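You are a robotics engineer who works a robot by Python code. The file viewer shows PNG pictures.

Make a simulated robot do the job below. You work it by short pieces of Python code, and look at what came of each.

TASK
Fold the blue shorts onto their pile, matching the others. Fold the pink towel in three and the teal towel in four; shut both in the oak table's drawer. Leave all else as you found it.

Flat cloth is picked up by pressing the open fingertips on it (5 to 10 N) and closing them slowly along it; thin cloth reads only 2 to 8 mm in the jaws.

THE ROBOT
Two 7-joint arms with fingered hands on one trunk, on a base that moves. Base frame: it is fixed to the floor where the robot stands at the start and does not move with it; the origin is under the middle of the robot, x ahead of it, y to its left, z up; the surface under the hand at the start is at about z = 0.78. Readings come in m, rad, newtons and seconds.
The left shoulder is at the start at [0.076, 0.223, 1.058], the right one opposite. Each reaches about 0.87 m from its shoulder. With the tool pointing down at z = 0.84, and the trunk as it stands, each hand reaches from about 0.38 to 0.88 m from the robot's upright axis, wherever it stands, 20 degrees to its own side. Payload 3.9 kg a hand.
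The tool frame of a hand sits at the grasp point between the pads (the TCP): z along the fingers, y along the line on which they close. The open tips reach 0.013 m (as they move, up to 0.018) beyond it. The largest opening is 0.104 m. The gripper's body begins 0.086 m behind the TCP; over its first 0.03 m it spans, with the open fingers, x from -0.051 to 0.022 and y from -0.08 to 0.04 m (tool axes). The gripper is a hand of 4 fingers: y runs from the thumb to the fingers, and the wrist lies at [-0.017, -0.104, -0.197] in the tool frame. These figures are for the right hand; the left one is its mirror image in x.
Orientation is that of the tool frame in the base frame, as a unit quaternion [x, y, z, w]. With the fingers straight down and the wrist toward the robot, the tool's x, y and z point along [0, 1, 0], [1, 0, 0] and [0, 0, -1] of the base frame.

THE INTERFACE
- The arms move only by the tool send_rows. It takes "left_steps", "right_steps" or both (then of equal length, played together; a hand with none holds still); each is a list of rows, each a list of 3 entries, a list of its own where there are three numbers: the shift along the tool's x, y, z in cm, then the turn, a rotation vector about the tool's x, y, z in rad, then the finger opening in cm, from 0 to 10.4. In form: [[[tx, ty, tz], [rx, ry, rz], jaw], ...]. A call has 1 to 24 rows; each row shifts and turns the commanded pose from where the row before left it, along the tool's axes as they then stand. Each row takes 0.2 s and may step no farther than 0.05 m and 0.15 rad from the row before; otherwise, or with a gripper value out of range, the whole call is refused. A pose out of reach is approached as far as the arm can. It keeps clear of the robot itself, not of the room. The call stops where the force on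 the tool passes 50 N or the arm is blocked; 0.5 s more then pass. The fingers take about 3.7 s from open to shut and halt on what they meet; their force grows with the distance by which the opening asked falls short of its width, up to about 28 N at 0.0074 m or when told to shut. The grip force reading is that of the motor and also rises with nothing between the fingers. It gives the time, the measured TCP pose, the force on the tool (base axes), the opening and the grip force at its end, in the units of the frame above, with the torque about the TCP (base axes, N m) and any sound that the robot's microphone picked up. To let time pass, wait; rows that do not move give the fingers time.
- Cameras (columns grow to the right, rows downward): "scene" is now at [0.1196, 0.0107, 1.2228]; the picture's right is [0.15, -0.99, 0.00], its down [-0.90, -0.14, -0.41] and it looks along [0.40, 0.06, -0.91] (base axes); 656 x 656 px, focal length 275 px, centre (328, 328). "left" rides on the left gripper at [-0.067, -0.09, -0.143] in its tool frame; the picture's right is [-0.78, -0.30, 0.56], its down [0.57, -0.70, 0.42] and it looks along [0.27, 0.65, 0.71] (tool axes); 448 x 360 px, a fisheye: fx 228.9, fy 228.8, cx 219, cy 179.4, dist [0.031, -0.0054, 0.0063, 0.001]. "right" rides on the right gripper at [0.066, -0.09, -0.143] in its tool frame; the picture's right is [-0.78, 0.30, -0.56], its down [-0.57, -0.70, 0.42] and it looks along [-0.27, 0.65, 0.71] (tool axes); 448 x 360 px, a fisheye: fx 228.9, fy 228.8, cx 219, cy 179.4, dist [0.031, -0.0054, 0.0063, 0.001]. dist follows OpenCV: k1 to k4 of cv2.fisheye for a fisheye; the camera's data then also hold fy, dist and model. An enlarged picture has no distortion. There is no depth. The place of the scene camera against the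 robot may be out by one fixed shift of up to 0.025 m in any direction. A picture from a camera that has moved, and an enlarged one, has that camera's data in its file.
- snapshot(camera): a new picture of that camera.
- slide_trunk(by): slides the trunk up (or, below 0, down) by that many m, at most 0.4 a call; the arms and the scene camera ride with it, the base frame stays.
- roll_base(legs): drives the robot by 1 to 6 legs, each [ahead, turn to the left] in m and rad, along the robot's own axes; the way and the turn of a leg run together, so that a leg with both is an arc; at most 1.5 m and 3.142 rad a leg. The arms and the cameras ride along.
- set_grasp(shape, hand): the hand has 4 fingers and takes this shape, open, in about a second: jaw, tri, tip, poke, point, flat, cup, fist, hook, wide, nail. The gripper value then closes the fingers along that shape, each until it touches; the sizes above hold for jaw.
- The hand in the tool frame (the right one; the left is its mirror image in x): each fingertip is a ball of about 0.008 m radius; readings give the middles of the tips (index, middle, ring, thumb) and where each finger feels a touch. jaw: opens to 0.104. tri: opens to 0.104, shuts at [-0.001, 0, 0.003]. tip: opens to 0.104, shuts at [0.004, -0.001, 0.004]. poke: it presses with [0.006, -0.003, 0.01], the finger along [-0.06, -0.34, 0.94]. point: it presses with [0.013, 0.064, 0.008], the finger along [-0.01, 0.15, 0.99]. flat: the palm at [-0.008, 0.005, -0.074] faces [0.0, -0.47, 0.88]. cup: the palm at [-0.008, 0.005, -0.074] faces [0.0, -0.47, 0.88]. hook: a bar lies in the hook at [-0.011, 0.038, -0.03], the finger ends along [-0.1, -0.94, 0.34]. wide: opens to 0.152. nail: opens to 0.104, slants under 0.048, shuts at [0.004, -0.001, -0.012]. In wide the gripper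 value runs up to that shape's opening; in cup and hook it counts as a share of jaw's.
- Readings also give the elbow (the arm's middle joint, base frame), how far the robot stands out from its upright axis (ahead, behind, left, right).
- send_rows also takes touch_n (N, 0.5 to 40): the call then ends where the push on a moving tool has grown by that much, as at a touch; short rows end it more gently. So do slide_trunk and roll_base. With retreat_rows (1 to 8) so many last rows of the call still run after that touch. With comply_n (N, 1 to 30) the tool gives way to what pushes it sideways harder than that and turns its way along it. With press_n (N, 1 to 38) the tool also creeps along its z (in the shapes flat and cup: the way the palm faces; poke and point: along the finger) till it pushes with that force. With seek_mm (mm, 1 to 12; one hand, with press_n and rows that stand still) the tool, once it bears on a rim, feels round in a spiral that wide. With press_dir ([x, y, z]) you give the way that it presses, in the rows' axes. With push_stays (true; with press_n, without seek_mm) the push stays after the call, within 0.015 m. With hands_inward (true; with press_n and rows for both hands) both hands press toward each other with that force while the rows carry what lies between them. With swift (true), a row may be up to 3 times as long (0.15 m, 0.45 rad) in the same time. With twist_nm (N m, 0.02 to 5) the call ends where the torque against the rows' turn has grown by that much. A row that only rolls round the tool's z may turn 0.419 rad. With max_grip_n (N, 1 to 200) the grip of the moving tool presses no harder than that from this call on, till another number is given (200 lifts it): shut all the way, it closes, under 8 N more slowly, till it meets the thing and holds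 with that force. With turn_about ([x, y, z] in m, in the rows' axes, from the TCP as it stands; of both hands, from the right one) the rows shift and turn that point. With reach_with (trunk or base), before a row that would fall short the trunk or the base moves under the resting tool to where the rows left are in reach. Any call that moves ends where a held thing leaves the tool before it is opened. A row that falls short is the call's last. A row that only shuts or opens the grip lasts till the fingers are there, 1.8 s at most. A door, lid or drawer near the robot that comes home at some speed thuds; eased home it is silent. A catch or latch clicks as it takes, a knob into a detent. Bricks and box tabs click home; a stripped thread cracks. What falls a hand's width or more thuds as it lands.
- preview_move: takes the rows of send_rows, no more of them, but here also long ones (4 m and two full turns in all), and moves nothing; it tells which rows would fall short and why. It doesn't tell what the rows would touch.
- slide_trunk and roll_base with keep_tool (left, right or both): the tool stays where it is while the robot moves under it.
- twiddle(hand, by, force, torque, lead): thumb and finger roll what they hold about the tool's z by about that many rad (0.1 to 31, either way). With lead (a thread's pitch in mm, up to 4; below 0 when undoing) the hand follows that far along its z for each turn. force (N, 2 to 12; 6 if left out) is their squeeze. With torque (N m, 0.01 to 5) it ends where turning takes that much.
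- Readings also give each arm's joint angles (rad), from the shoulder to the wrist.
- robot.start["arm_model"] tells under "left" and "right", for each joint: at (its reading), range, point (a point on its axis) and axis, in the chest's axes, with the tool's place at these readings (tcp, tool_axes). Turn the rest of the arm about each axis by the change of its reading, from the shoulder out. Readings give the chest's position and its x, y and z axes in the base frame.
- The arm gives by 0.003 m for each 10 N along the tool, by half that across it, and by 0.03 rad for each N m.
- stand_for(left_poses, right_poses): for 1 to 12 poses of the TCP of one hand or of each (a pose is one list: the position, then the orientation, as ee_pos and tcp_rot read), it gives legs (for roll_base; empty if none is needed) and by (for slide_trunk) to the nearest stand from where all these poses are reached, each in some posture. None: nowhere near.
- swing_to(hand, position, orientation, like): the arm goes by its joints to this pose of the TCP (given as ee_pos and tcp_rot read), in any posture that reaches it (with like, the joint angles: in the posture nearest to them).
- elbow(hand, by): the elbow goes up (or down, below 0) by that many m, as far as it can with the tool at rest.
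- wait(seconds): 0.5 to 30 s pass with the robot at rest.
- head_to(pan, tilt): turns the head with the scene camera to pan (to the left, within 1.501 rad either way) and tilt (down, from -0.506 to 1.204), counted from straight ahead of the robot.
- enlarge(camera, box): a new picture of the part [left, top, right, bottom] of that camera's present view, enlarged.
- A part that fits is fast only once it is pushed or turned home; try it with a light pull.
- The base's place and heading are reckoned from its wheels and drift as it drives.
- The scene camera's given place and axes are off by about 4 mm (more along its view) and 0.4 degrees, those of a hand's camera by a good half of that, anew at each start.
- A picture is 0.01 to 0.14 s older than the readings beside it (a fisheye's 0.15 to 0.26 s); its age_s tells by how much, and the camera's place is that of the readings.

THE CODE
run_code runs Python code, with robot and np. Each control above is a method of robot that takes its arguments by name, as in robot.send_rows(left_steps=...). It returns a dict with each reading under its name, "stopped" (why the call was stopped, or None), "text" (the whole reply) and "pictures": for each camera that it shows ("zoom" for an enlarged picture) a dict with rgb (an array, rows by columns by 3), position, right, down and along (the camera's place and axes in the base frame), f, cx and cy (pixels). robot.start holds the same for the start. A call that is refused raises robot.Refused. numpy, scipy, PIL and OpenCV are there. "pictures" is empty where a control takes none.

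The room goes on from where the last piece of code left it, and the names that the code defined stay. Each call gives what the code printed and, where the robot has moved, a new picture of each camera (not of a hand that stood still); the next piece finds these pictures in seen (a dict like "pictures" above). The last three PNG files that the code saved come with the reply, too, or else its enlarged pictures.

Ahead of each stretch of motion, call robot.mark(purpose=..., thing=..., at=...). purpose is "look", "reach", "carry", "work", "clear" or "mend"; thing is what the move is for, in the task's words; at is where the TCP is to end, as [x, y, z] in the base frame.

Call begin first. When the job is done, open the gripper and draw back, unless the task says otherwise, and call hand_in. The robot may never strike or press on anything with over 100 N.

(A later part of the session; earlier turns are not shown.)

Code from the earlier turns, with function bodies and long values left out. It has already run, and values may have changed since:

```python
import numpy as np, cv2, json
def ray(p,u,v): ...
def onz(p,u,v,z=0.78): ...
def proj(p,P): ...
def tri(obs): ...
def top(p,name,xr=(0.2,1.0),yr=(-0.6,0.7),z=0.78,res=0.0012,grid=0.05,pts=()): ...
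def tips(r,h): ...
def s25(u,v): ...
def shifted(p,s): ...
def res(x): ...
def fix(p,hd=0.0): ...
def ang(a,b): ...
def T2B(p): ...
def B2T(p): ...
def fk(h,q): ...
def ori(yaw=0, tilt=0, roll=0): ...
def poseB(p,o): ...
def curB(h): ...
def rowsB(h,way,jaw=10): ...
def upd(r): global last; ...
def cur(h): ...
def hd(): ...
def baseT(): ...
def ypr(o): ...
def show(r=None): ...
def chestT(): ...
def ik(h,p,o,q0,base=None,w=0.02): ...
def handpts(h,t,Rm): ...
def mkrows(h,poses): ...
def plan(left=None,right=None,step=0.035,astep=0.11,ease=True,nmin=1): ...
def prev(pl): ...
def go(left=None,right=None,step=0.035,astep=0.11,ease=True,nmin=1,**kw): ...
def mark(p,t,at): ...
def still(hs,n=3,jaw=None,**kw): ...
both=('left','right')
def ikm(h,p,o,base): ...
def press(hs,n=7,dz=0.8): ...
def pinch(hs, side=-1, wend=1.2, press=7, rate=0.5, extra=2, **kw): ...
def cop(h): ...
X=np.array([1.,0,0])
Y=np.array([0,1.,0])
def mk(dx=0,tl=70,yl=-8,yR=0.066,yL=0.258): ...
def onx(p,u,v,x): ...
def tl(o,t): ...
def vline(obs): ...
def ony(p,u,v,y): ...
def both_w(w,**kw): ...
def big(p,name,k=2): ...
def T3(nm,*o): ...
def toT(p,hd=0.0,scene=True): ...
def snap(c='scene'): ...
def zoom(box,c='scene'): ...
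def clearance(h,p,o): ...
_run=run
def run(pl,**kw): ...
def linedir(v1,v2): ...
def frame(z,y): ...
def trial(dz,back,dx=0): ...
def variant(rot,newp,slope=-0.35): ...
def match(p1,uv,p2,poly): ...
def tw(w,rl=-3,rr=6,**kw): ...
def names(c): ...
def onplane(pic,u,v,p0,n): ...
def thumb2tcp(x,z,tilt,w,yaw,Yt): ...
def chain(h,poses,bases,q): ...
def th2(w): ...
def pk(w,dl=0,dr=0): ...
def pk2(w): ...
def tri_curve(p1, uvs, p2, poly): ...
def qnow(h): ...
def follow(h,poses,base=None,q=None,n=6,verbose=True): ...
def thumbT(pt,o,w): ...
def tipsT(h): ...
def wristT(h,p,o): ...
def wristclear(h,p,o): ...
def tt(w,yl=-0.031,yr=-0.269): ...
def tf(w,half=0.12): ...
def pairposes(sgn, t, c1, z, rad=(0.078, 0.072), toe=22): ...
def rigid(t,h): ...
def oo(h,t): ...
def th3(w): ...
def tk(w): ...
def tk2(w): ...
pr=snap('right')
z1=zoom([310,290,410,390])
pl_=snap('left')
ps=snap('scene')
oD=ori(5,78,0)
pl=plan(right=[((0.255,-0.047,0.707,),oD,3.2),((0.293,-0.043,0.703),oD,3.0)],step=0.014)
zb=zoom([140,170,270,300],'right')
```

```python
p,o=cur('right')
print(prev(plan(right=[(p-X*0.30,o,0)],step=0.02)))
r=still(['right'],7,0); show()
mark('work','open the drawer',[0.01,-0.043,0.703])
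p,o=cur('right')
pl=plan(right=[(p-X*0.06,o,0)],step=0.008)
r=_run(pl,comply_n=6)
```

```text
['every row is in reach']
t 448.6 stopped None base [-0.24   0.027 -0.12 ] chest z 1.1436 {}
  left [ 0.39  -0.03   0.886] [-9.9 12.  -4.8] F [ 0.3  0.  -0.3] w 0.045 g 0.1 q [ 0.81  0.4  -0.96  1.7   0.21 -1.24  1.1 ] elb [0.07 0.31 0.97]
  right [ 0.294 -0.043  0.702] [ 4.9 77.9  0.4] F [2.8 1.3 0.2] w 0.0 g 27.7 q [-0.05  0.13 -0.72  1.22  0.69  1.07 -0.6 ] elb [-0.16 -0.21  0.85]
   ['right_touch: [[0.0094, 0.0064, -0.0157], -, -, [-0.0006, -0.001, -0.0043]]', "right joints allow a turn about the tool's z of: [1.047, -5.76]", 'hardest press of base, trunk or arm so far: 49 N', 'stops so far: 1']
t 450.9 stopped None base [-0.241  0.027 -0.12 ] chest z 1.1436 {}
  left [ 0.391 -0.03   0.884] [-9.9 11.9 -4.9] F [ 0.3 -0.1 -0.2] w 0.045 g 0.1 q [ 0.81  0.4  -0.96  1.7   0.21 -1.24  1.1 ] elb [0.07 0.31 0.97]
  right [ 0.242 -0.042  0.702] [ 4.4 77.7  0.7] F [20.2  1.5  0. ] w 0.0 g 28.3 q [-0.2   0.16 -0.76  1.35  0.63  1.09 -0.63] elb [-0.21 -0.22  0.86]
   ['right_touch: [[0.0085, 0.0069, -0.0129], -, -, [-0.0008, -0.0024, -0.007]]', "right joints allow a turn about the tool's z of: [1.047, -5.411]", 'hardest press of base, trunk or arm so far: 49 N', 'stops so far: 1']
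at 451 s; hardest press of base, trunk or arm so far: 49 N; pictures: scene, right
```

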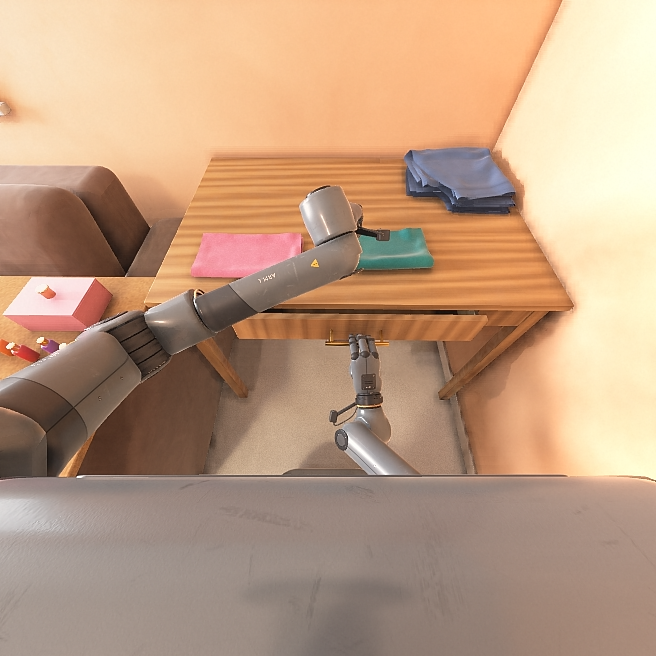

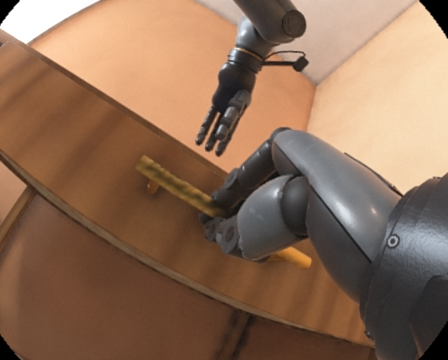

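```python
p,o=cur('right')
r=_run(plan(right=[(p-X*0.13,o,0)],step=0.012),comply_n=6)
if r['stopped'] is None and abs(r['right_contact_force'][0])<30:
    p,o=cur('right')
    r=_run(plan(right=[(p-X*0.105,o,0)],step=0.006,ease=False),comply_n=6,touch_n=12)
```

```text
t 453.7 stopped None base [-0.24   0.027 -0.12 ] chest z 1.1436 {}
  left [ 0.391 -0.029  0.884] [-9.9 11.9 -4.9] F [ 0.2  0.1 -0.2] w 0.045 g 0.1 q [ 0.81  0.4  -0.96  1.7   0.21 -1.24  1.1 ] elb [0.07 0.31 0.97]
  right [ 0.113 -0.041  0.701] [ 4.7 77.8  0.4] F [19.9  6.6  0.1] w 0.0 g 28.3 q [-0.49  0.25 -0.86  1.5   0.51  1.23 -0.65] elb [-0.3  -0.24  0.88]
   ['right_touch: [[0.0088, 0.007, -0.0133], -, -, [0.0005, -0.002, -0.0067]]', "right joints allow a turn about the tool's z of: [1.222, -5.236]", 'hardest press of base, trunk or arm so far: 49 N', 'stops so far: 1']
t 458.2 stopped None base [-0.24   0.027 -0.12 ] chest z 1.1435 {}
  left [ 0.392 -0.029  0.884] [-9.9 11.9 -4.9] F [ 0.2  0.  -0.1] w 0.045 g 0.0 q [ 0.81  0.4  -0.96  1.7   0.21 -1.24  1.1 ] elb [0.07 0.31 0.97]
  right [ 0.008 -0.041  0.701] [ 4.1 77.7  0.4] F [20.3  8.8  0.1] w 0.0 g 27.8 q [-0.58  0.38 -1.06  1.53  0.55  1.46 -0.76] elb [-0.33 -0.27  0.91]
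   ['right_touch: [[0.0091, 0.0068, -0.0138], -, -, [0.0, -0.0014, -0.0073]]', "right joints allow a turn about the tool's z of: [0.0, -2.443]", 'hardest press of base, trunk or arm so far: 49 N', 'stops so far: 1']
at 458 s; hardest press of base, trunk or arm so far: 49 N; pictures: scene, right
```

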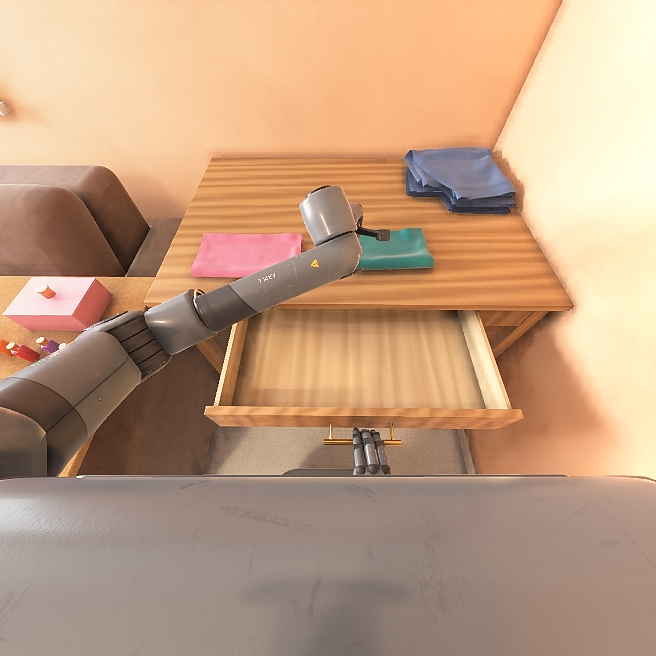

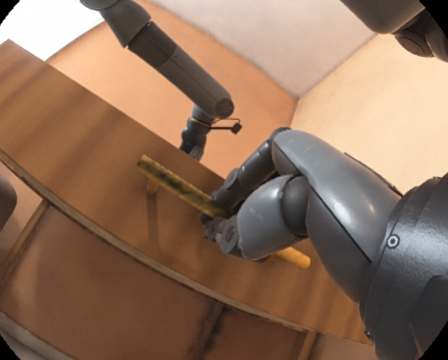

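```python
p,o=cur('right'); pOpen=p.copy(); oOpen=o
r=_run(plan(right=[(p+X*0.006+Y*0.001,o,0)],step=0.003,ease=False))
z1=zoom([195,220,535,470]); big(z1,'s.png',1.5)
top(z1,'t.png',xr=(-0.05,0.35),yr=(-0.42,0.32),z=0.752,res=0.0008)
top(z1,'t2.png',xr=(-0.05,0.4),yr=(-0.42,0.32),z=0.672,res=0.0008)
```

```text
t 459.0 stopped None base [-0.241  0.027 -0.12 ] chest z 1.1434 {}
  left [ 0.39  -0.03   0.885] [-9.9 11.9 -4.9] F [ 0.2  0.  -0.2] w 0.045 g 0.1 q [ 0.81  0.4  -0.96  1.7   0.21 -1.24  1.1 ] elb [0.07 0.31 0.97]
  right [ 0.009 -0.04   0.701] [ 3.9 77.8  0.7] F [9.6 3.9 0. ] w 0.0 g 28.0 q [-0.58  0.38 -1.05  1.53  0.55  1.46 -0.76] elb [-0.33 -0.26  0.91]
   ['right_touch: [[0.0087, 0.0068, -0.0141], -, -, [-0.0001, -0.0024, -0.006]]', "right joints allow a turn about the tool's z of: [0.0, -2.443]", 'hardest press of base, trunk or arm so far: 49 N', 'stops so far: 1']
at 459 s; hardest press of base, trunk or arm so far: 49 N; pictures: scene, s.png, t.png, t2.png
```

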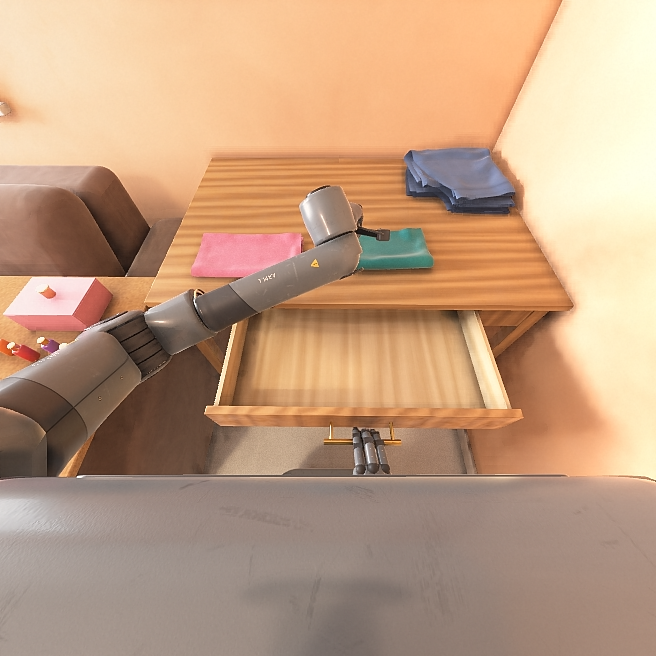

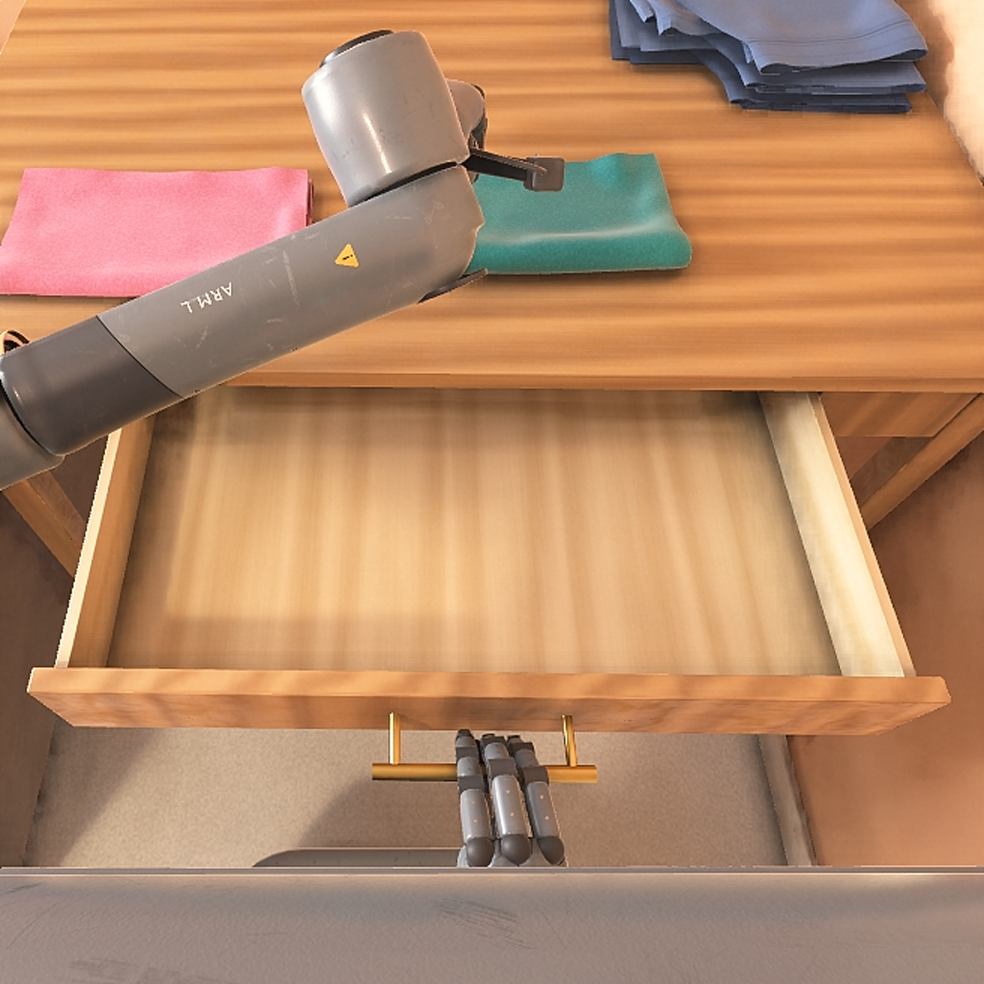

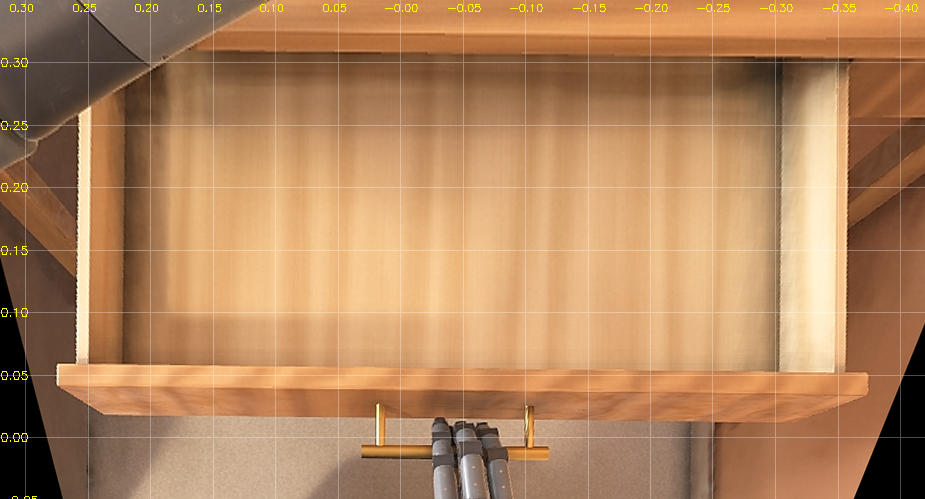

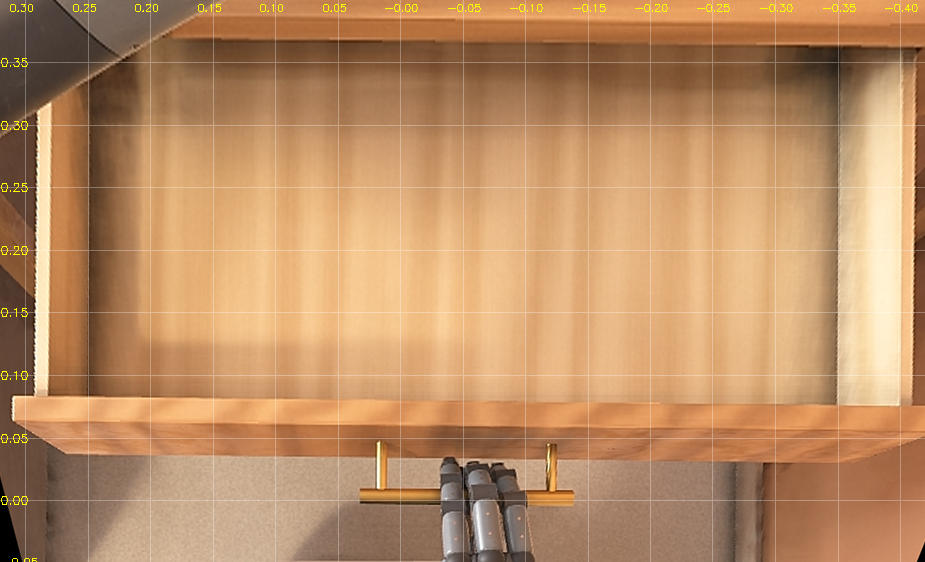

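```python
PANEL=dict(x0=0.037,x1=0.057,top=0.754)
def drawerclear(h,p,o):
    w=wristT(h,p,o); best=9
    for (xa,xb,ya,yb) in [(PANEL['x0'],PANEL['x1'],-0.375,0.275),(0.05,0.3,0.249,0.26),(0.05,0.3,-0.36,-0.349)]:
        d=np.array([max(xa-w[0],w[0]-xb,0),max(ya-w[1],w[1]-yb,0),max(w[2]-PANEL['top'],0.66-w[2],0)]); best=min(best,np.linalg.norm(d))
    return best
def report(pl):
    print(prev(pl),len(next(iter(pl.values()))))
    for h in pl: print('  ',h,'wrist-table/wall',np.round(np.min([wristclear(h,p,o) for p,o,j in pl[h]],axis=0),3),'wrist-drawer %.3f'%min(drawerclear(h,p,o) for p,o,j in pl[h]))
def fingT(pt,o,w): return np.array(pt)-o.apply([0,w/200+0.008,0.004])
def oy(h,t,toe=12): return ori(-toe if h=='left' else toe,t,0)
z2=zoom([335,205,445,290]); top(z2,'t.png',xr=(0.33,0.6),yr=(-0.32,0.02),z=0.797,res=0.0005)
TY={'left':-0.058,'right':-0.226}; TX={'left':0.436,'right':0.442}
hovs={h:fingT((TX[h],TY[h],0.85),oy(h,0),5) for h in both}
p,o=cur('right')
Rw=[((-0.02,-0.043,0.705),ori(5,72,0),4.2),((-0.018,-0.05,0.755),ori(6,63,0),4.4),((0.03,-0.08,0.812),ori(8,52,0),4.6),((0.21,-0.17,0.865),ori(10,27,0),5),(hovs['right'],oy('right',0),5)]
follow('right',[w[:2] for w in Rw])
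pl=plan(right=Rw,step=0.035,astep=0.11); report(pl)
```

```text
r [-0.02  -0.043  0.705] [ 5. 72. -0.] err 0.000 0.00 worst 0.000 [-0.69  0.44 -1.06  1.65  0.56  1.37 -0.79] elb [-0.35 -0.28  0.93]
   r [-0.018 -0.05   0.755] [ 6. 63.  0.] err 0.000 0.00 worst 0.000 [-0.87  0.58 -1.01  2.04  0.62  1.1  -0.9 ] elb [-0.39 -0.3   0.98]
   r [ 0.03  -0.08   0.812] [ 8. 52. -0.] err 0.000 0.00 worst 0.001 [-1.1   0.6  -0.78  2.46  0.77  0.6  -1.01] elb [-0.43 -0.3   1.03]
   r [ 0.21  -0.17   0.865] [10. 27. -0.] err 0.000 0.00 worst 0.017 [-0.42  0.92 -0.42  2.46 -0.3  -0.73  0.98] elb [-0.25 -0.41  0.97]
   r [ 0.41  -0.233  0.854] [12. -0.  0.] err 0.000 0.00 worst 0.000 [ 0.56  0.97 -0.6   1.75  0.81 -1.08  0.5 ] elb [-0.01 -0.41  1.02]
["right hand would fall short: row 4, 10, 11, 12, 13, 14, 15, 16, 17, 18, 19, 20, 21, 22 (row 4: the arm would meet the robot's body; short by 0.004 m and 0.017 rad; another posture of the arm reaches the last pose; with reach_with the robot looks for a place from which the rows are in reach)"] 22
   right wrist-table/wall [0.269 0.332] wrist-drawer 0.219
at 459 s; hardest press of base, trunk or arm so far: 49 N; pictures: scene, t.png
```

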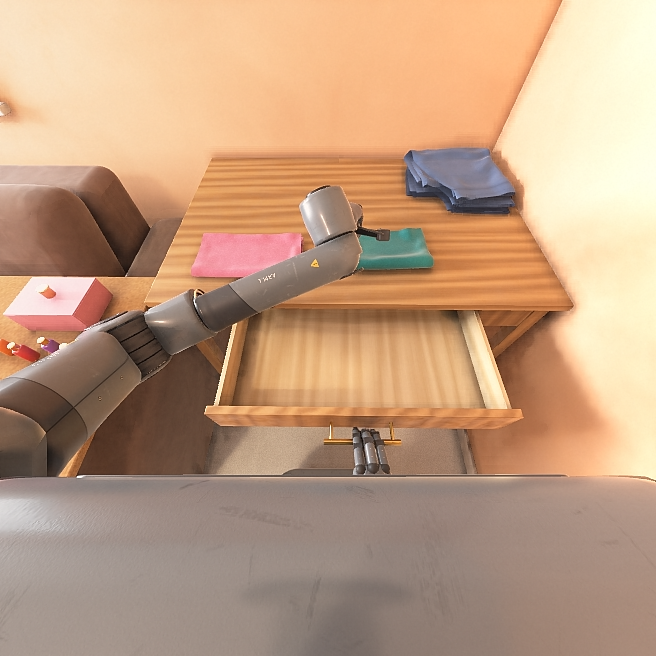

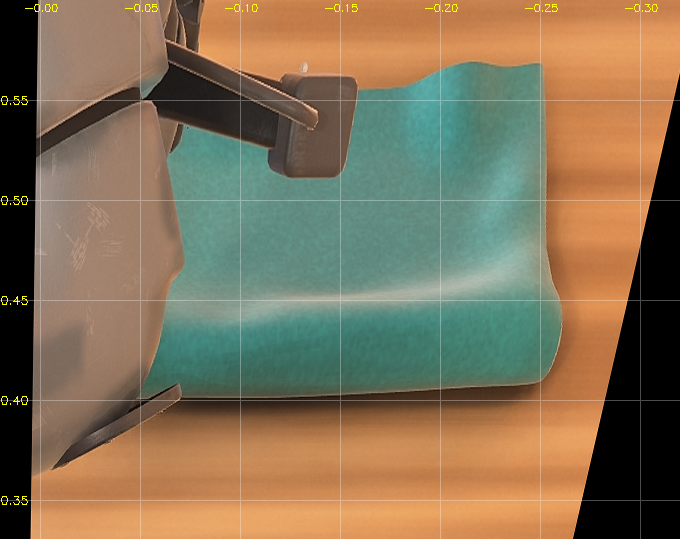

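```python
Rw=[((-0.004,-0.048,0.703),ori(12,75,0),3.6),((-0.022,-0.06,0.706),ori(20,70,0),4.6)]
pl=plan(right=Rw,step=0.004,astep=0.05); report(pl)
q=follow('right',[w[:2] for w in Rw])
b=[-0.241,0.027,-0.12,1.253]
Rw2=[((0.08,-0.11,0.84),ori(16,58,0),4.8),((0.24,-0.18,0.875),ori(14,30,0),5),(hovs['right'],oy('right',0),5)]
q=follow('right',(((-0.022,-0.06,0.816),ori(20,70,0)),)+tuple(w[:2] for w in Rw2),base=b,q=q)
for h in both:
    qq=q if h=='right' else qnow('left'); dy=-0.06
    ps_=[(hovs[h],oy(h,0)),(fingT((TX[h],TY[h],0.80),oy(h,0),5),oy(h,0)),(fingT((0.297,TY[h]+dy,0.80),oy(h,5),5),oy(h,5)),(fingT((0.297,TY[h]+dy,0.80),oy(h,42),5),oy(h,42)),((0.19,TY[h]+dy,0.75),oy(h,28)),((0.17,TY[h]+dy,0.695),oy(h,8))]
    follow(h,tuple(ps_),base=b,q=qq)
    print([round(drawerclear(h,*p),3) for p in ps_])
```

```text
['every row is in reach'] 11
   right wrist-table/wall [0.495 0.452] wrist-drawer 0.243
   r [-0.004 -0.048  0.703] [12. 75.  0.] err 0.000 0.00 worst 0.000 [-0.6   0.51 -1.06  1.63  0.53  1.37 -0.7 ] elb [-0.33 -0.3   0.92]
   r [-0.022 -0.06   0.706] [20. 70. -0.] err 0.000 0.00 worst 0.000 [-0.64  0.67 -1.07  1.75  0.53  1.25 -0.64] elb [-0.34 -0.34  0.95]
   r [ 0.08 -0.11  0.84] [16. 58.  0.] err 0.000 0.00 worst 0.000 [-0.7   0.73 -0.77  2.1   0.81  0.76 -0.72] elb [-0.34 -0.36  1.08]
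   r [ 0.24  -0.18   0.875] [14. 30. -0.] err 0.000 0.00 worst 0.000 [-0.48 -0.09 -0.13  2.22  0.39 -0.68 -0.53] elb [-0.28 -0.16  0.98]
   r [ 0.41  -0.233  0.854] [12. -0.  0.] err 0.000 0.00 worst 0.000 [ 0.39  0.09  0.08  1.45  0.2  -1.2  -0.19] elb [-0.03 -0.21  1.  ]
   l [ 0.404 -0.051  0.804] [-12.  -0.   0.] err 0.000 0.00 worst 0.000 [ 0.84  0.13 -1.13  1.03  0.28 -0.93  1.04] elb [0.06 0.23 1.07]
   l [ 0.265 -0.111  0.801] [-12.   5.  -0.] err 0.000 0.00 worst 0.000 [ 0.6   0.14 -1.28  1.42 -0.1  -1.17  1.32] elb [0.01 0.25 1.02]
   l [ 0.27  -0.112  0.781] [-12.  42.  -0.] err 0.000 0.00 worst 0.000 [ 0.56  0.14 -1.56  1.08 -0.98 -1.11  2.11] elb [-0.01  0.25  1.01]
   l [ 0.19  -0.118  0.75 ] [-12.  28.  -0.] err 0.000 0.00 worst 0.000 [ 0.43  0.15 -1.56  1.27 -0.8  -1.15  1.88] elb [-0.04  0.26  0.99]
   l [ 0.17  -0.118  0.695] [-12.   8.   0.] err 0.000 0.00 worst 0.000 [ 0.42  0.09 -1.49  1.22 -0.43 -1.06  1.63] elb [-0.05  0.24  0.99]
[np.float64(0.387), np.float64(0.35), np.float64(0.252), np.float64(0.104), np.float64(0.123), np.float64(0.122)]
   r [ 0.41  -0.233  0.804] [12. -0.  0.] err 0.000 0.00 worst 0.000 [ 0.38  0.08  0.07  1.33  0.21 -1.06 -0.22] elb [-0.03 -0.21  1.  ]
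   r [ 0.265 -0.293  0.801] [12.  5.  0.] err 0.000 0.00 worst 0.000 [-0.12  0.07  0.14  1.88  0.36 -1.09 -0.4 ] elb [-0.18 -0.22  0.96]
   r [ 0.27  -0.292  0.781] [12. 42.  0.] err 0.000 0.00 worst 0.000 [-0.31  0.07  0.26  1.77  1.48 -0.56 -1.4 ] elb [-0.24 -0.22  0.97]
   r [ 0.19  -0.286  0.75 ] [12. 28.  0.] err 0.000 0.00 worst 0.000 [-0.5   0.    0.19  1.93  1.05 -0.62 -1.07] elb [-0.29 -0.2   0.99]
   r [ 0.17  -0.286  0.695] [12.  8. -0.] err 0.000 0.00 worst 0.000 [-0.38 -0.08  0.19  1.82  0.52 -0.81 -0.76] elb [-0.25 -0.17  0.97]
[np.float64(0.307), np.float64(0.259), np.float64(0.235), np.float64(0.104), np.float64(0.123), np.float64(0.122)]
at 459 s; hardest press of base, trunk or arm so far: 49 N; pictures: scene
```

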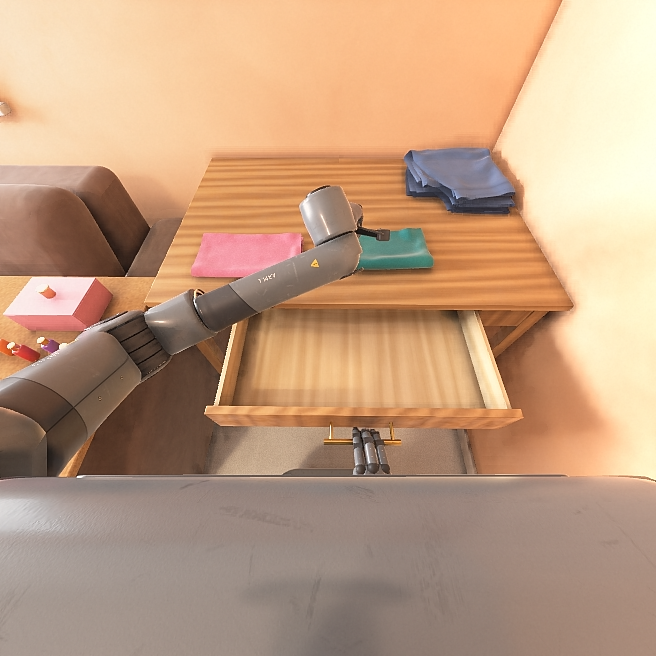

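```python
mark('clear','drawer handle',[-0.022,-0.06,0.816])
r=still(['right'],4,2.6)
pl=plan(right=Rw,step=0.006,astep=0.06); report(pl)
r=_run(pl)
print(np.round(tipsT('right'),3))
if r['stopped'] is None and tipsT('right')[3][0]<-0.026:
    show(robot.slide_trunk(by=0.11))
```

```text
['every row is in reach'] 8
   right wrist-table/wall [0.495 0.452] wrist-drawer 0.243
t 463.9 stopped None base [-0.241  0.027 -0.12 ] chest z 1.1435 {}
  left [ 0.389 -0.03   0.886] [-9.9 12.  -4.8] F [ 0.1  0.1 -0.1] w 0.045 g 0.1 q [ 0.81  0.4  -0.96  1.7   0.21 -1.24  1.1 ] elb [0.07 0.31 0.97]
  right [-0.028 -0.062  0.706] [21.7 70.1 -1.7] F [0.2 0.6 0. ] w 0.0451 g 0.2 q [-0.65  0.67 -1.06  1.75  0.51  1.26 -0.64] elb [-0.34 -0.34  0.95]
   ["right joints allow a turn about the tool's z of: [0.175, -3.665]", 'hardest press of base, trunk or arm so far: 49 N', 'stops so far: 1']
[[-0.02  -0.047  0.733]
 [-0.011 -0.067  0.735]
 [-0.008 -0.088  0.736]
 [-0.035 -0.065  0.676]]
t 465.8 stopped None base [-0.241  0.027 -0.12 ] chest z 1.2531 {}
  left [ 0.39  -0.03   0.995] [-9.9 12.  -4.8] F [ 0.3 -0.1 -0.2] w 0.045 g 0.1 q [ 0.81  0.4  -0.96  1.69  0.21 -1.24  1.1 ] elb [0.07 0.31 1.08]
  right [-0.027 -0.062  0.816] [21.7 70.2 -1.5] F [-0.2  0.8  0. ] w 0.0452 g 0.2 q [-0.64  0.67 -1.07  1.75  0.52  1.26 -0.65] elb [-0.34 -0.34  1.06]
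   ['hardest press of base, trunk or arm so far: 49 N', 'stops so far: 1']
at 466 s; hardest press of base, trunk or arm so far: 49 N; pictures: scene, right, left
```

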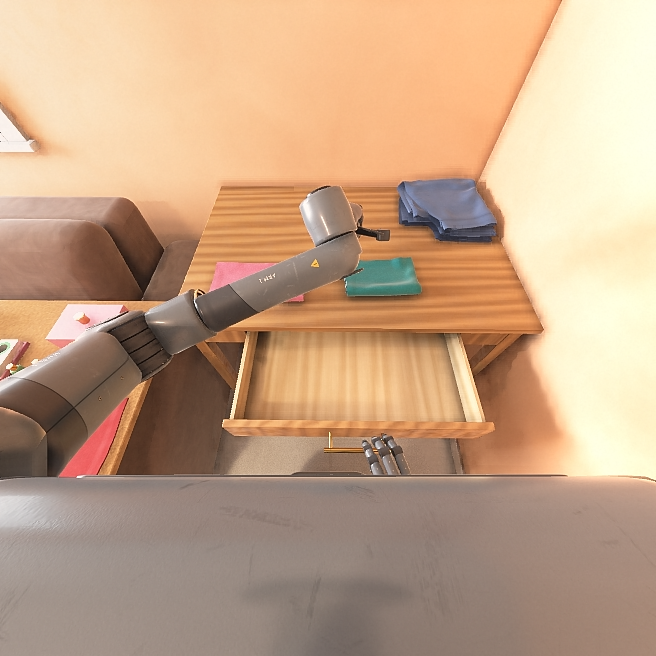

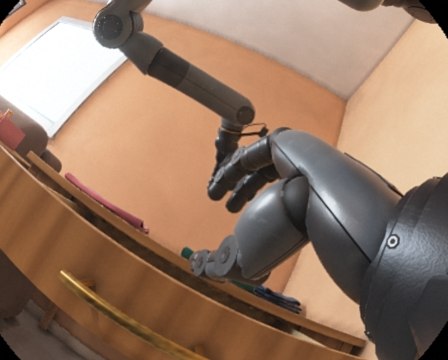

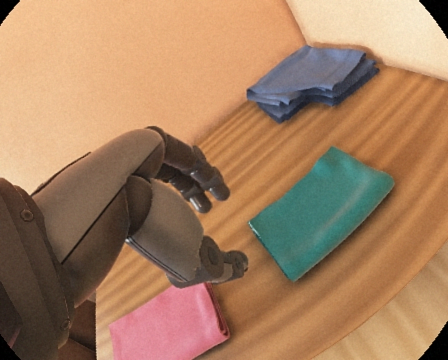

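```python
pl_=snap('left')
print(np.round(onz(pl_,294,280,0.793),3),np.round(onz(pl_,345,238,0.793),3),np.round(onz(pl_,393,186,0.793),3))
mark('reach','teal towel folded edge',fingT((TX['right'],TY['right'],0.80),oy('right',0),5))
pL_,oL_=cur('left')
Lw=[((0.393,-0.034,0.97),ori(-10,9,-3),5),((0.40,-0.043,0.91),ori(-11,4,-1),5),(hovs['left'],oy('left',0),5)]
pl=plan(left=Lw,right=Rw2,step=0.033,astep=0.11); report(pl)
r=run(pl)
za=zoom([130,130,448,360],'left'); big(za,'a.png',2)
zb=zoom([0,130,318,360],'right'); big(zb,'b.png',2)
```

```text
[ 0.402 -0.037  0.793] [ 0.402 -0.135  0.793] [ 0.407 -0.252  0.793]
['every row is in reach'] 16
   left wrist-table/wall [0.271 0.59 ] wrist-drawer 0.387
   right wrist-table/wall [0.27  0.332] wrist-drawer 0.187
t 469.5 stopped None base [-0.241  0.027 -0.12 ] chest z 1.2534 {}
  left [ 0.403 -0.052  0.855] [-12.   -0.1  -0.2] F [0.4 0.3 0.1] w 0.049 g 0.0 q [ 0.87  0.19 -1.08  1.19  0.32 -1.06  1.01] elb [0.07 0.25 1.08]
  right [ 0.41  -0.232  0.854] [12.1 -0.3  0.3] F [-0.3 -0.3 -0.1] w 0.0494 g 0.1 q [ 0.36  0.29 -0.11  1.48  0.35 -1.15 -0.02] elb [-0.03 -0.27  1.  ]
   ["left joints allow a turn about the tool's z of: [1.222, -0.873]", "right joints allow a turn about the tool's z of: [0.524, -1.396]", 'hardest press of base, trunk or arm so far: 49 N', 'stops so far: 1']
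at 470 s; hardest press of base, trunk or arm so far: 49 N; pictures: scene, right, left, a.png, b.png
```

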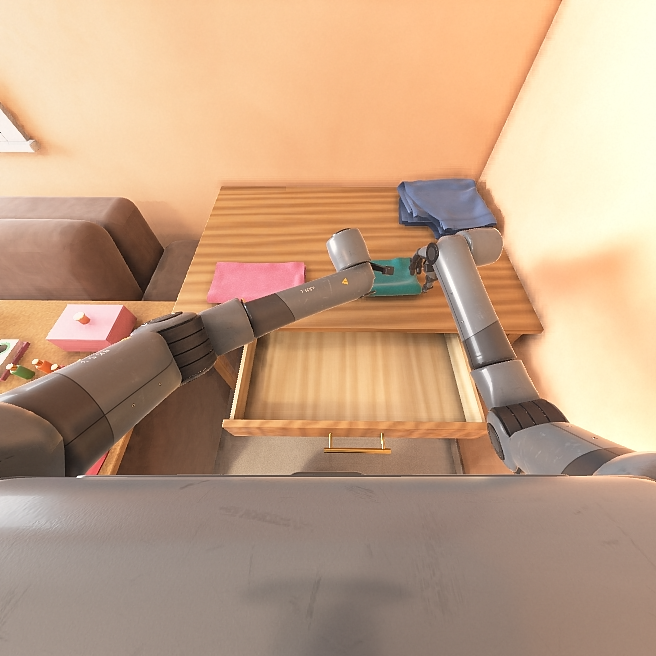

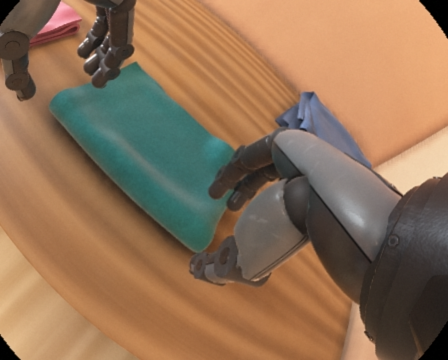

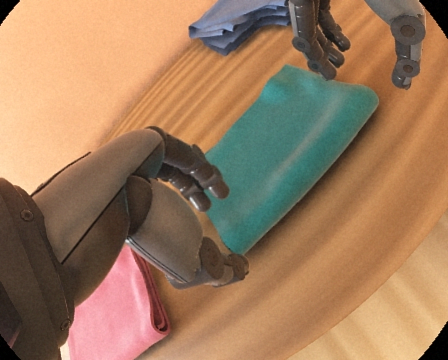

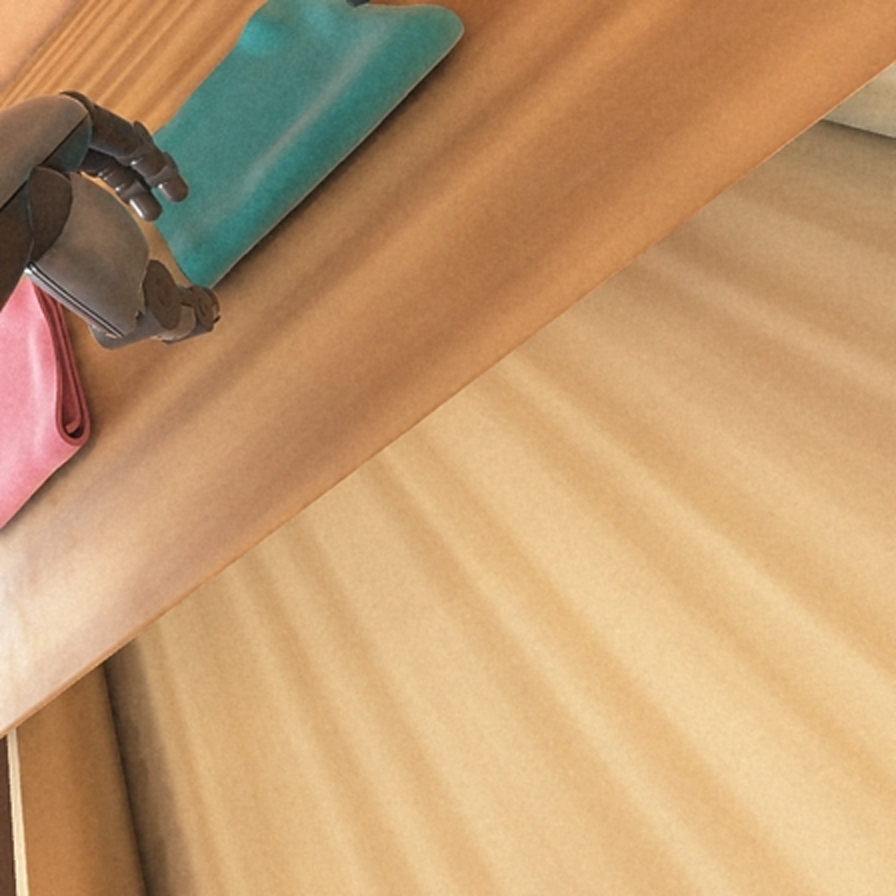

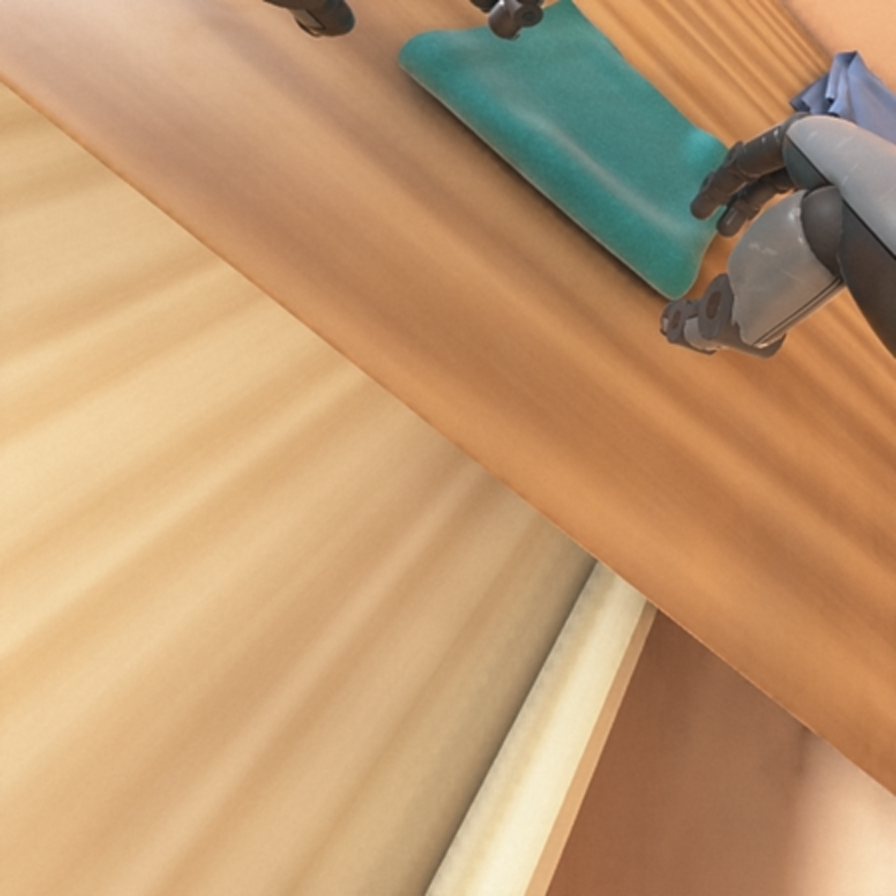

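```python
TY={'left':-0.063,'right':-0.225}; TX={'left':0.435,'right':0.440}
r=go(**{h:[(fingT((TX[h],TY[h],0.811),oy(h,0),5),oy(h,0),5)] for h in both},step=0.012,quiet=True)
r=press(both,4)
for h in both: print(np.round(tipsT(h),3))
za=zoom([150,150,300,300],'left'); big(za,'a.png',1.5)
zb=zoom([130,150,280,300],'right'); big(zb,'b.png',1.5)
```

```text
t 472.5 stopped None base [-0.241  0.027 -0.12 ] chest z 1.2536 {}
  left [ 0.403 -0.055  0.808] [-11.8   0.5   0.3] F [-0.   1.1  3.9] w 0.0496 g 0.0 q [ 0.84  0.12 -1.13  1.02  0.26 -0.94  1.05] elb [0.06 0.23 1.07]
  right [ 0.408 -0.232  0.807] [12.1  0.6 -0.3] F [-0.9 -0.9  4. ] w 0.0492 g 0.1 q [ 0.33  0.27 -0.13  1.38  0.34 -1.01 -0.04] elb [-0.04 -0.26  1.  ]
   ["left joints allow a turn about the tool's z of: [1.047, -0.698]", "right joints allow a turn about the tool's z of: [0.524, -1.222]", 'hardest press of base, trunk or arm so far: 49 N', 'stops so far: 1']
[[ 0.432 -0.072  0.804]
 [ 0.436 -0.051  0.804]
 [ 0.442 -0.031  0.809]
 [ 0.369 -0.048  0.804]]
[[ 0.437 -0.216  0.802]
 [ 0.442 -0.236  0.803]
 [ 0.447 -0.256  0.808]
 [ 0.374 -0.239  0.804]]
at 473 s; hardest press of base, trunk or arm so far: 49 N; pictures: scene, right, left, a.png, b.png
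```

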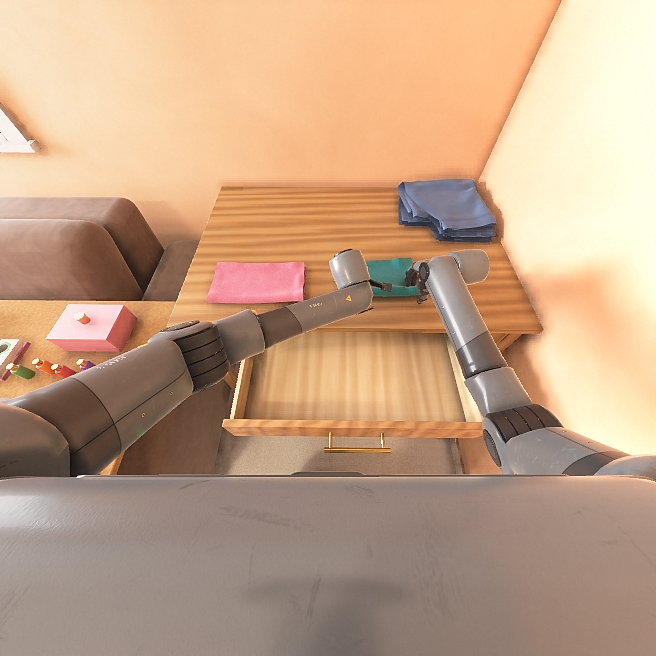

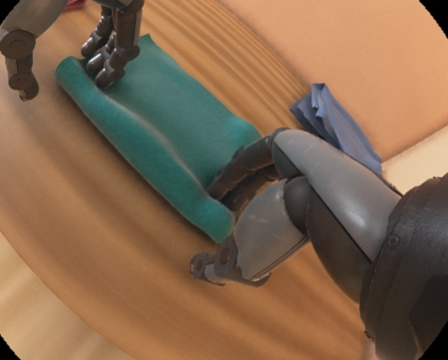

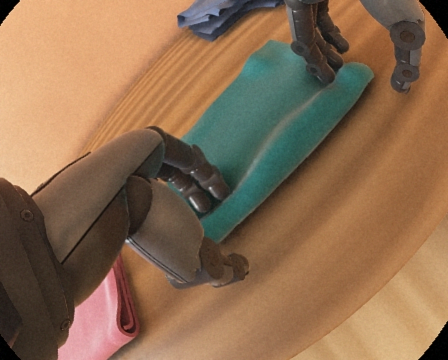

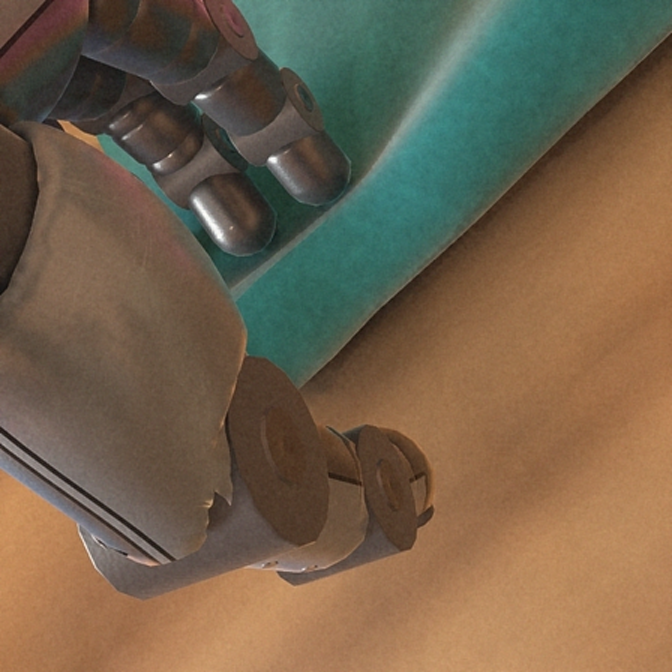

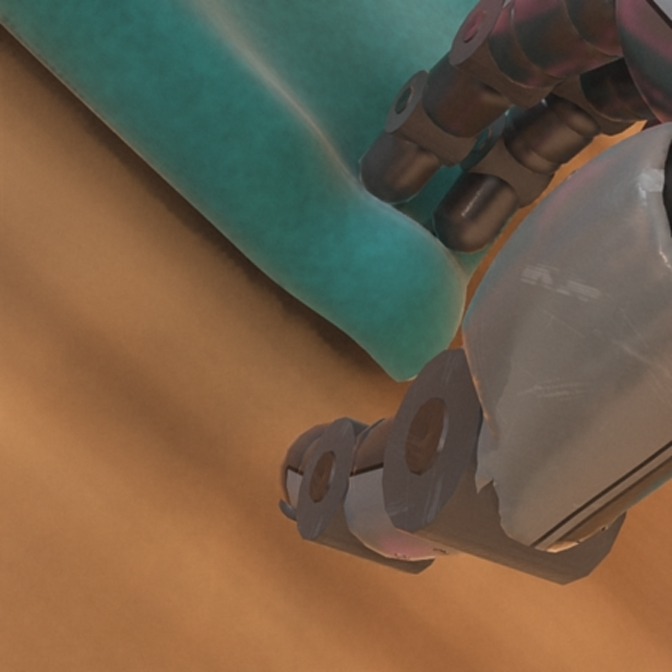

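```python
def fingmid(h): return tipsT(h)[:2].mean(0)
mark('carry','teal towel into the drawer',[0.17,-0.283,0.70])
W={}
for h in both:
    p,o=cur(h); f_=fingmid(h)
    W[h]=[(p+np.array([0.304-f_[0],-0.058,0]),o,5)]
pl=plan(**W,step=0.012); report(pl)
r=run(pl,press_n=4)
for h in both: print(np.round(tipsT(h),3))
za=zoom([150,150,448,360],'left'); big(za,'a.png',1.8)
```

```text
['every row is in reach'] 14
   left wrist-table/wall [0.224 0.527] wrist-drawer 0.275
   right wrist-table/wall [0.223 0.275] wrist-drawer 0.250
t 475.9 stopped None base [-0.241  0.027 -0.12 ] chest z 1.2534 {}
  left [ 0.273 -0.112  0.808] [-12.    0.5   0.3] F [1.3 0.5 3.1] w 0.05 g 0.1 q [ 0.63  0.1  -1.22  1.37  0.   -1.21  1.22] elb [0.01 0.23 1.02]
  right [ 0.274 -0.289  0.806] [12.1  0.8 -0.3] F [1.2 1.1 4.6] w 0.0499 g 0.1 q [-0.11  0.35 -0.04  1.86  0.41 -1.07 -0.12] elb [-0.17 -0.29  0.98]
   ["left joints allow a turn about the tool's z of: [2.094, -0.524]", "right joints allow a turn about the tool's z of: [0.524, -3.491]", 'hardest press of base, trunk or arm so far: 49 N', 'stops so far: 1']
[[ 0.303 -0.128  0.804]
 [ 0.307 -0.108  0.805]
 [ 0.313 -0.088  0.808]
 [ 0.24  -0.105  0.804]]
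[[ 0.304 -0.272  0.801]
 [ 0.309 -0.293  0.801]
 [ 0.313 -0.313  0.807]
 [ 0.24  -0.296  0.802]]
at 476 s; hardest press of base, trunk or arm so far: 49 N; pictures: scene, right, left, a.png
```

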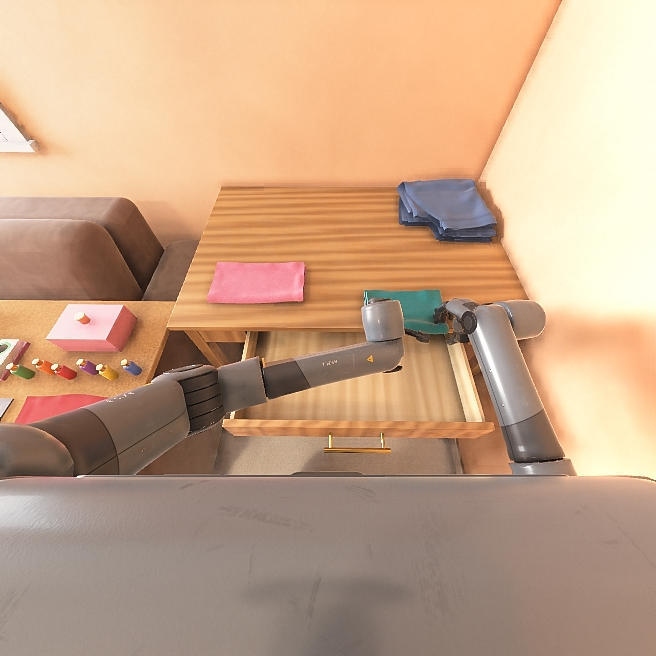

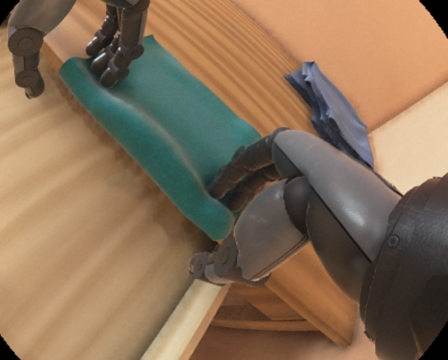

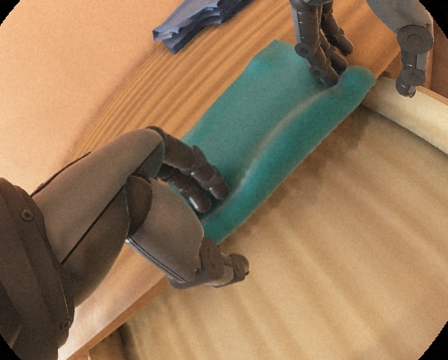

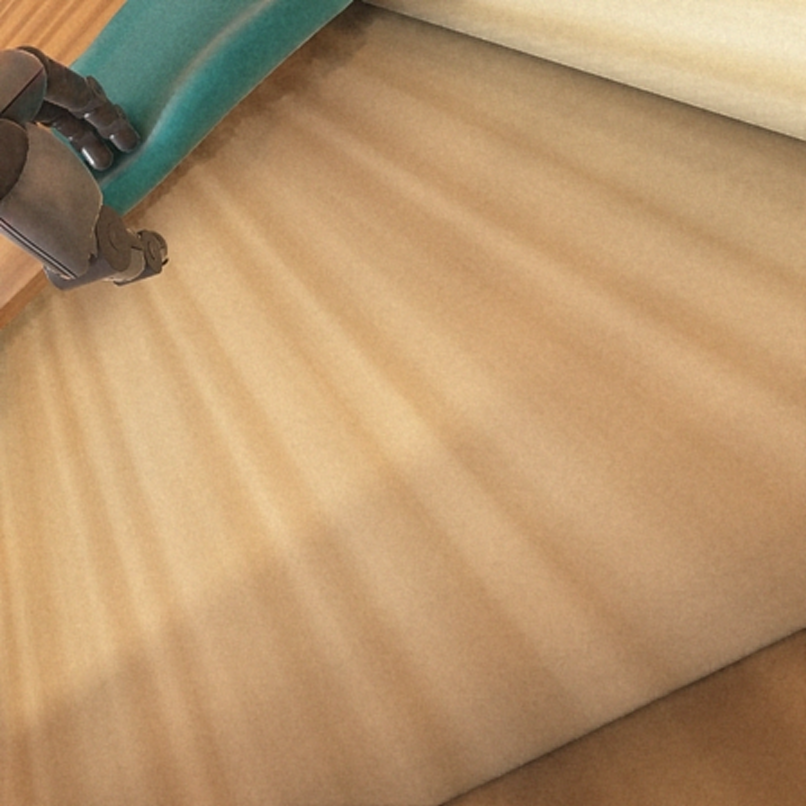

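```python
FP={h:fingmid(h) for h in both}
def fing2(h,pt,o,w):  # TCP from the middle between index and middle fingertip
    return np.array(pt)-o.apply([-0.001 if h=='right' else 0.001,w/200+0.008,0.004])
W={h:[(fing2(h,(FP[h][0]+(0.296-FP[h][0])*s_,FP[h][1],FP[h][2]+0.0003*s_),oy(h,42*s_),5),oy(h,42*s_),5) for s_ in [0.25,0.5,0.75,1]] for h in both}
pl=plan(**W,step=0.006,astep=0.07); report(pl)
r=_run(pl)
for h in both: print(np.round(tipsT(h),3))
za=zoom([320,50,448,178],'left'); big(za,'a.png',1.5)
zb=zoom([0,40,128,168],'right'); big(zb,'b.png',1.5)
```

```text
['every row is in reach'] 12
   left wrist-table/wall [0.237 0.53 ] wrist-drawer 0.109
   right wrist-table/wall [0.236 0.256] wrist-drawer 0.105
t 478.8 stopped None base [-0.241  0.027 -0.12 ] chest z 1.2535 {}
  left [ 0.267 -0.114  0.784] [-12.   41.8  -0.3] F [ 1.5 -0.2  2.1] w 0.0498 g 0.0 q [ 0.52  0.13 -1.5   1.09 -1.04 -1.08  2.07] elb [-0.02  0.25  1.  ]
  right [ 0.268 -0.287  0.783] [11.8 41.6 -0.1] F [-0.5  0.8  4.2] w 0.05 g 0.1 q [-0.33  0.7  -0.33  1.77  1.14  0.18 -0.56] elb [-0.24 -0.37  1.03]
   ["left joints allow a turn about the tool's z of: [3.142, -0.349]", "right joints allow a turn about the tool's z of: [0.524, -4.887]", 'hardest press of base, trunk or arm so far: 49 N', 'stops so far: 1']
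[[ 0.292 -0.129  0.802]
 [ 0.296 -0.109  0.803]
 [ 0.298 -0.088  0.806]
 [ 0.244 -0.109  0.759]]
[[ 0.293 -0.272  0.801]
 [ 0.297 -0.292  0.802]
 [ 0.298 -0.314  0.805]
 [ 0.245 -0.292  0.758]]
at 479 s; hardest press of base, trunk or arm so far: 49 N; pictures: scene, right, left, a.png, b.png
```

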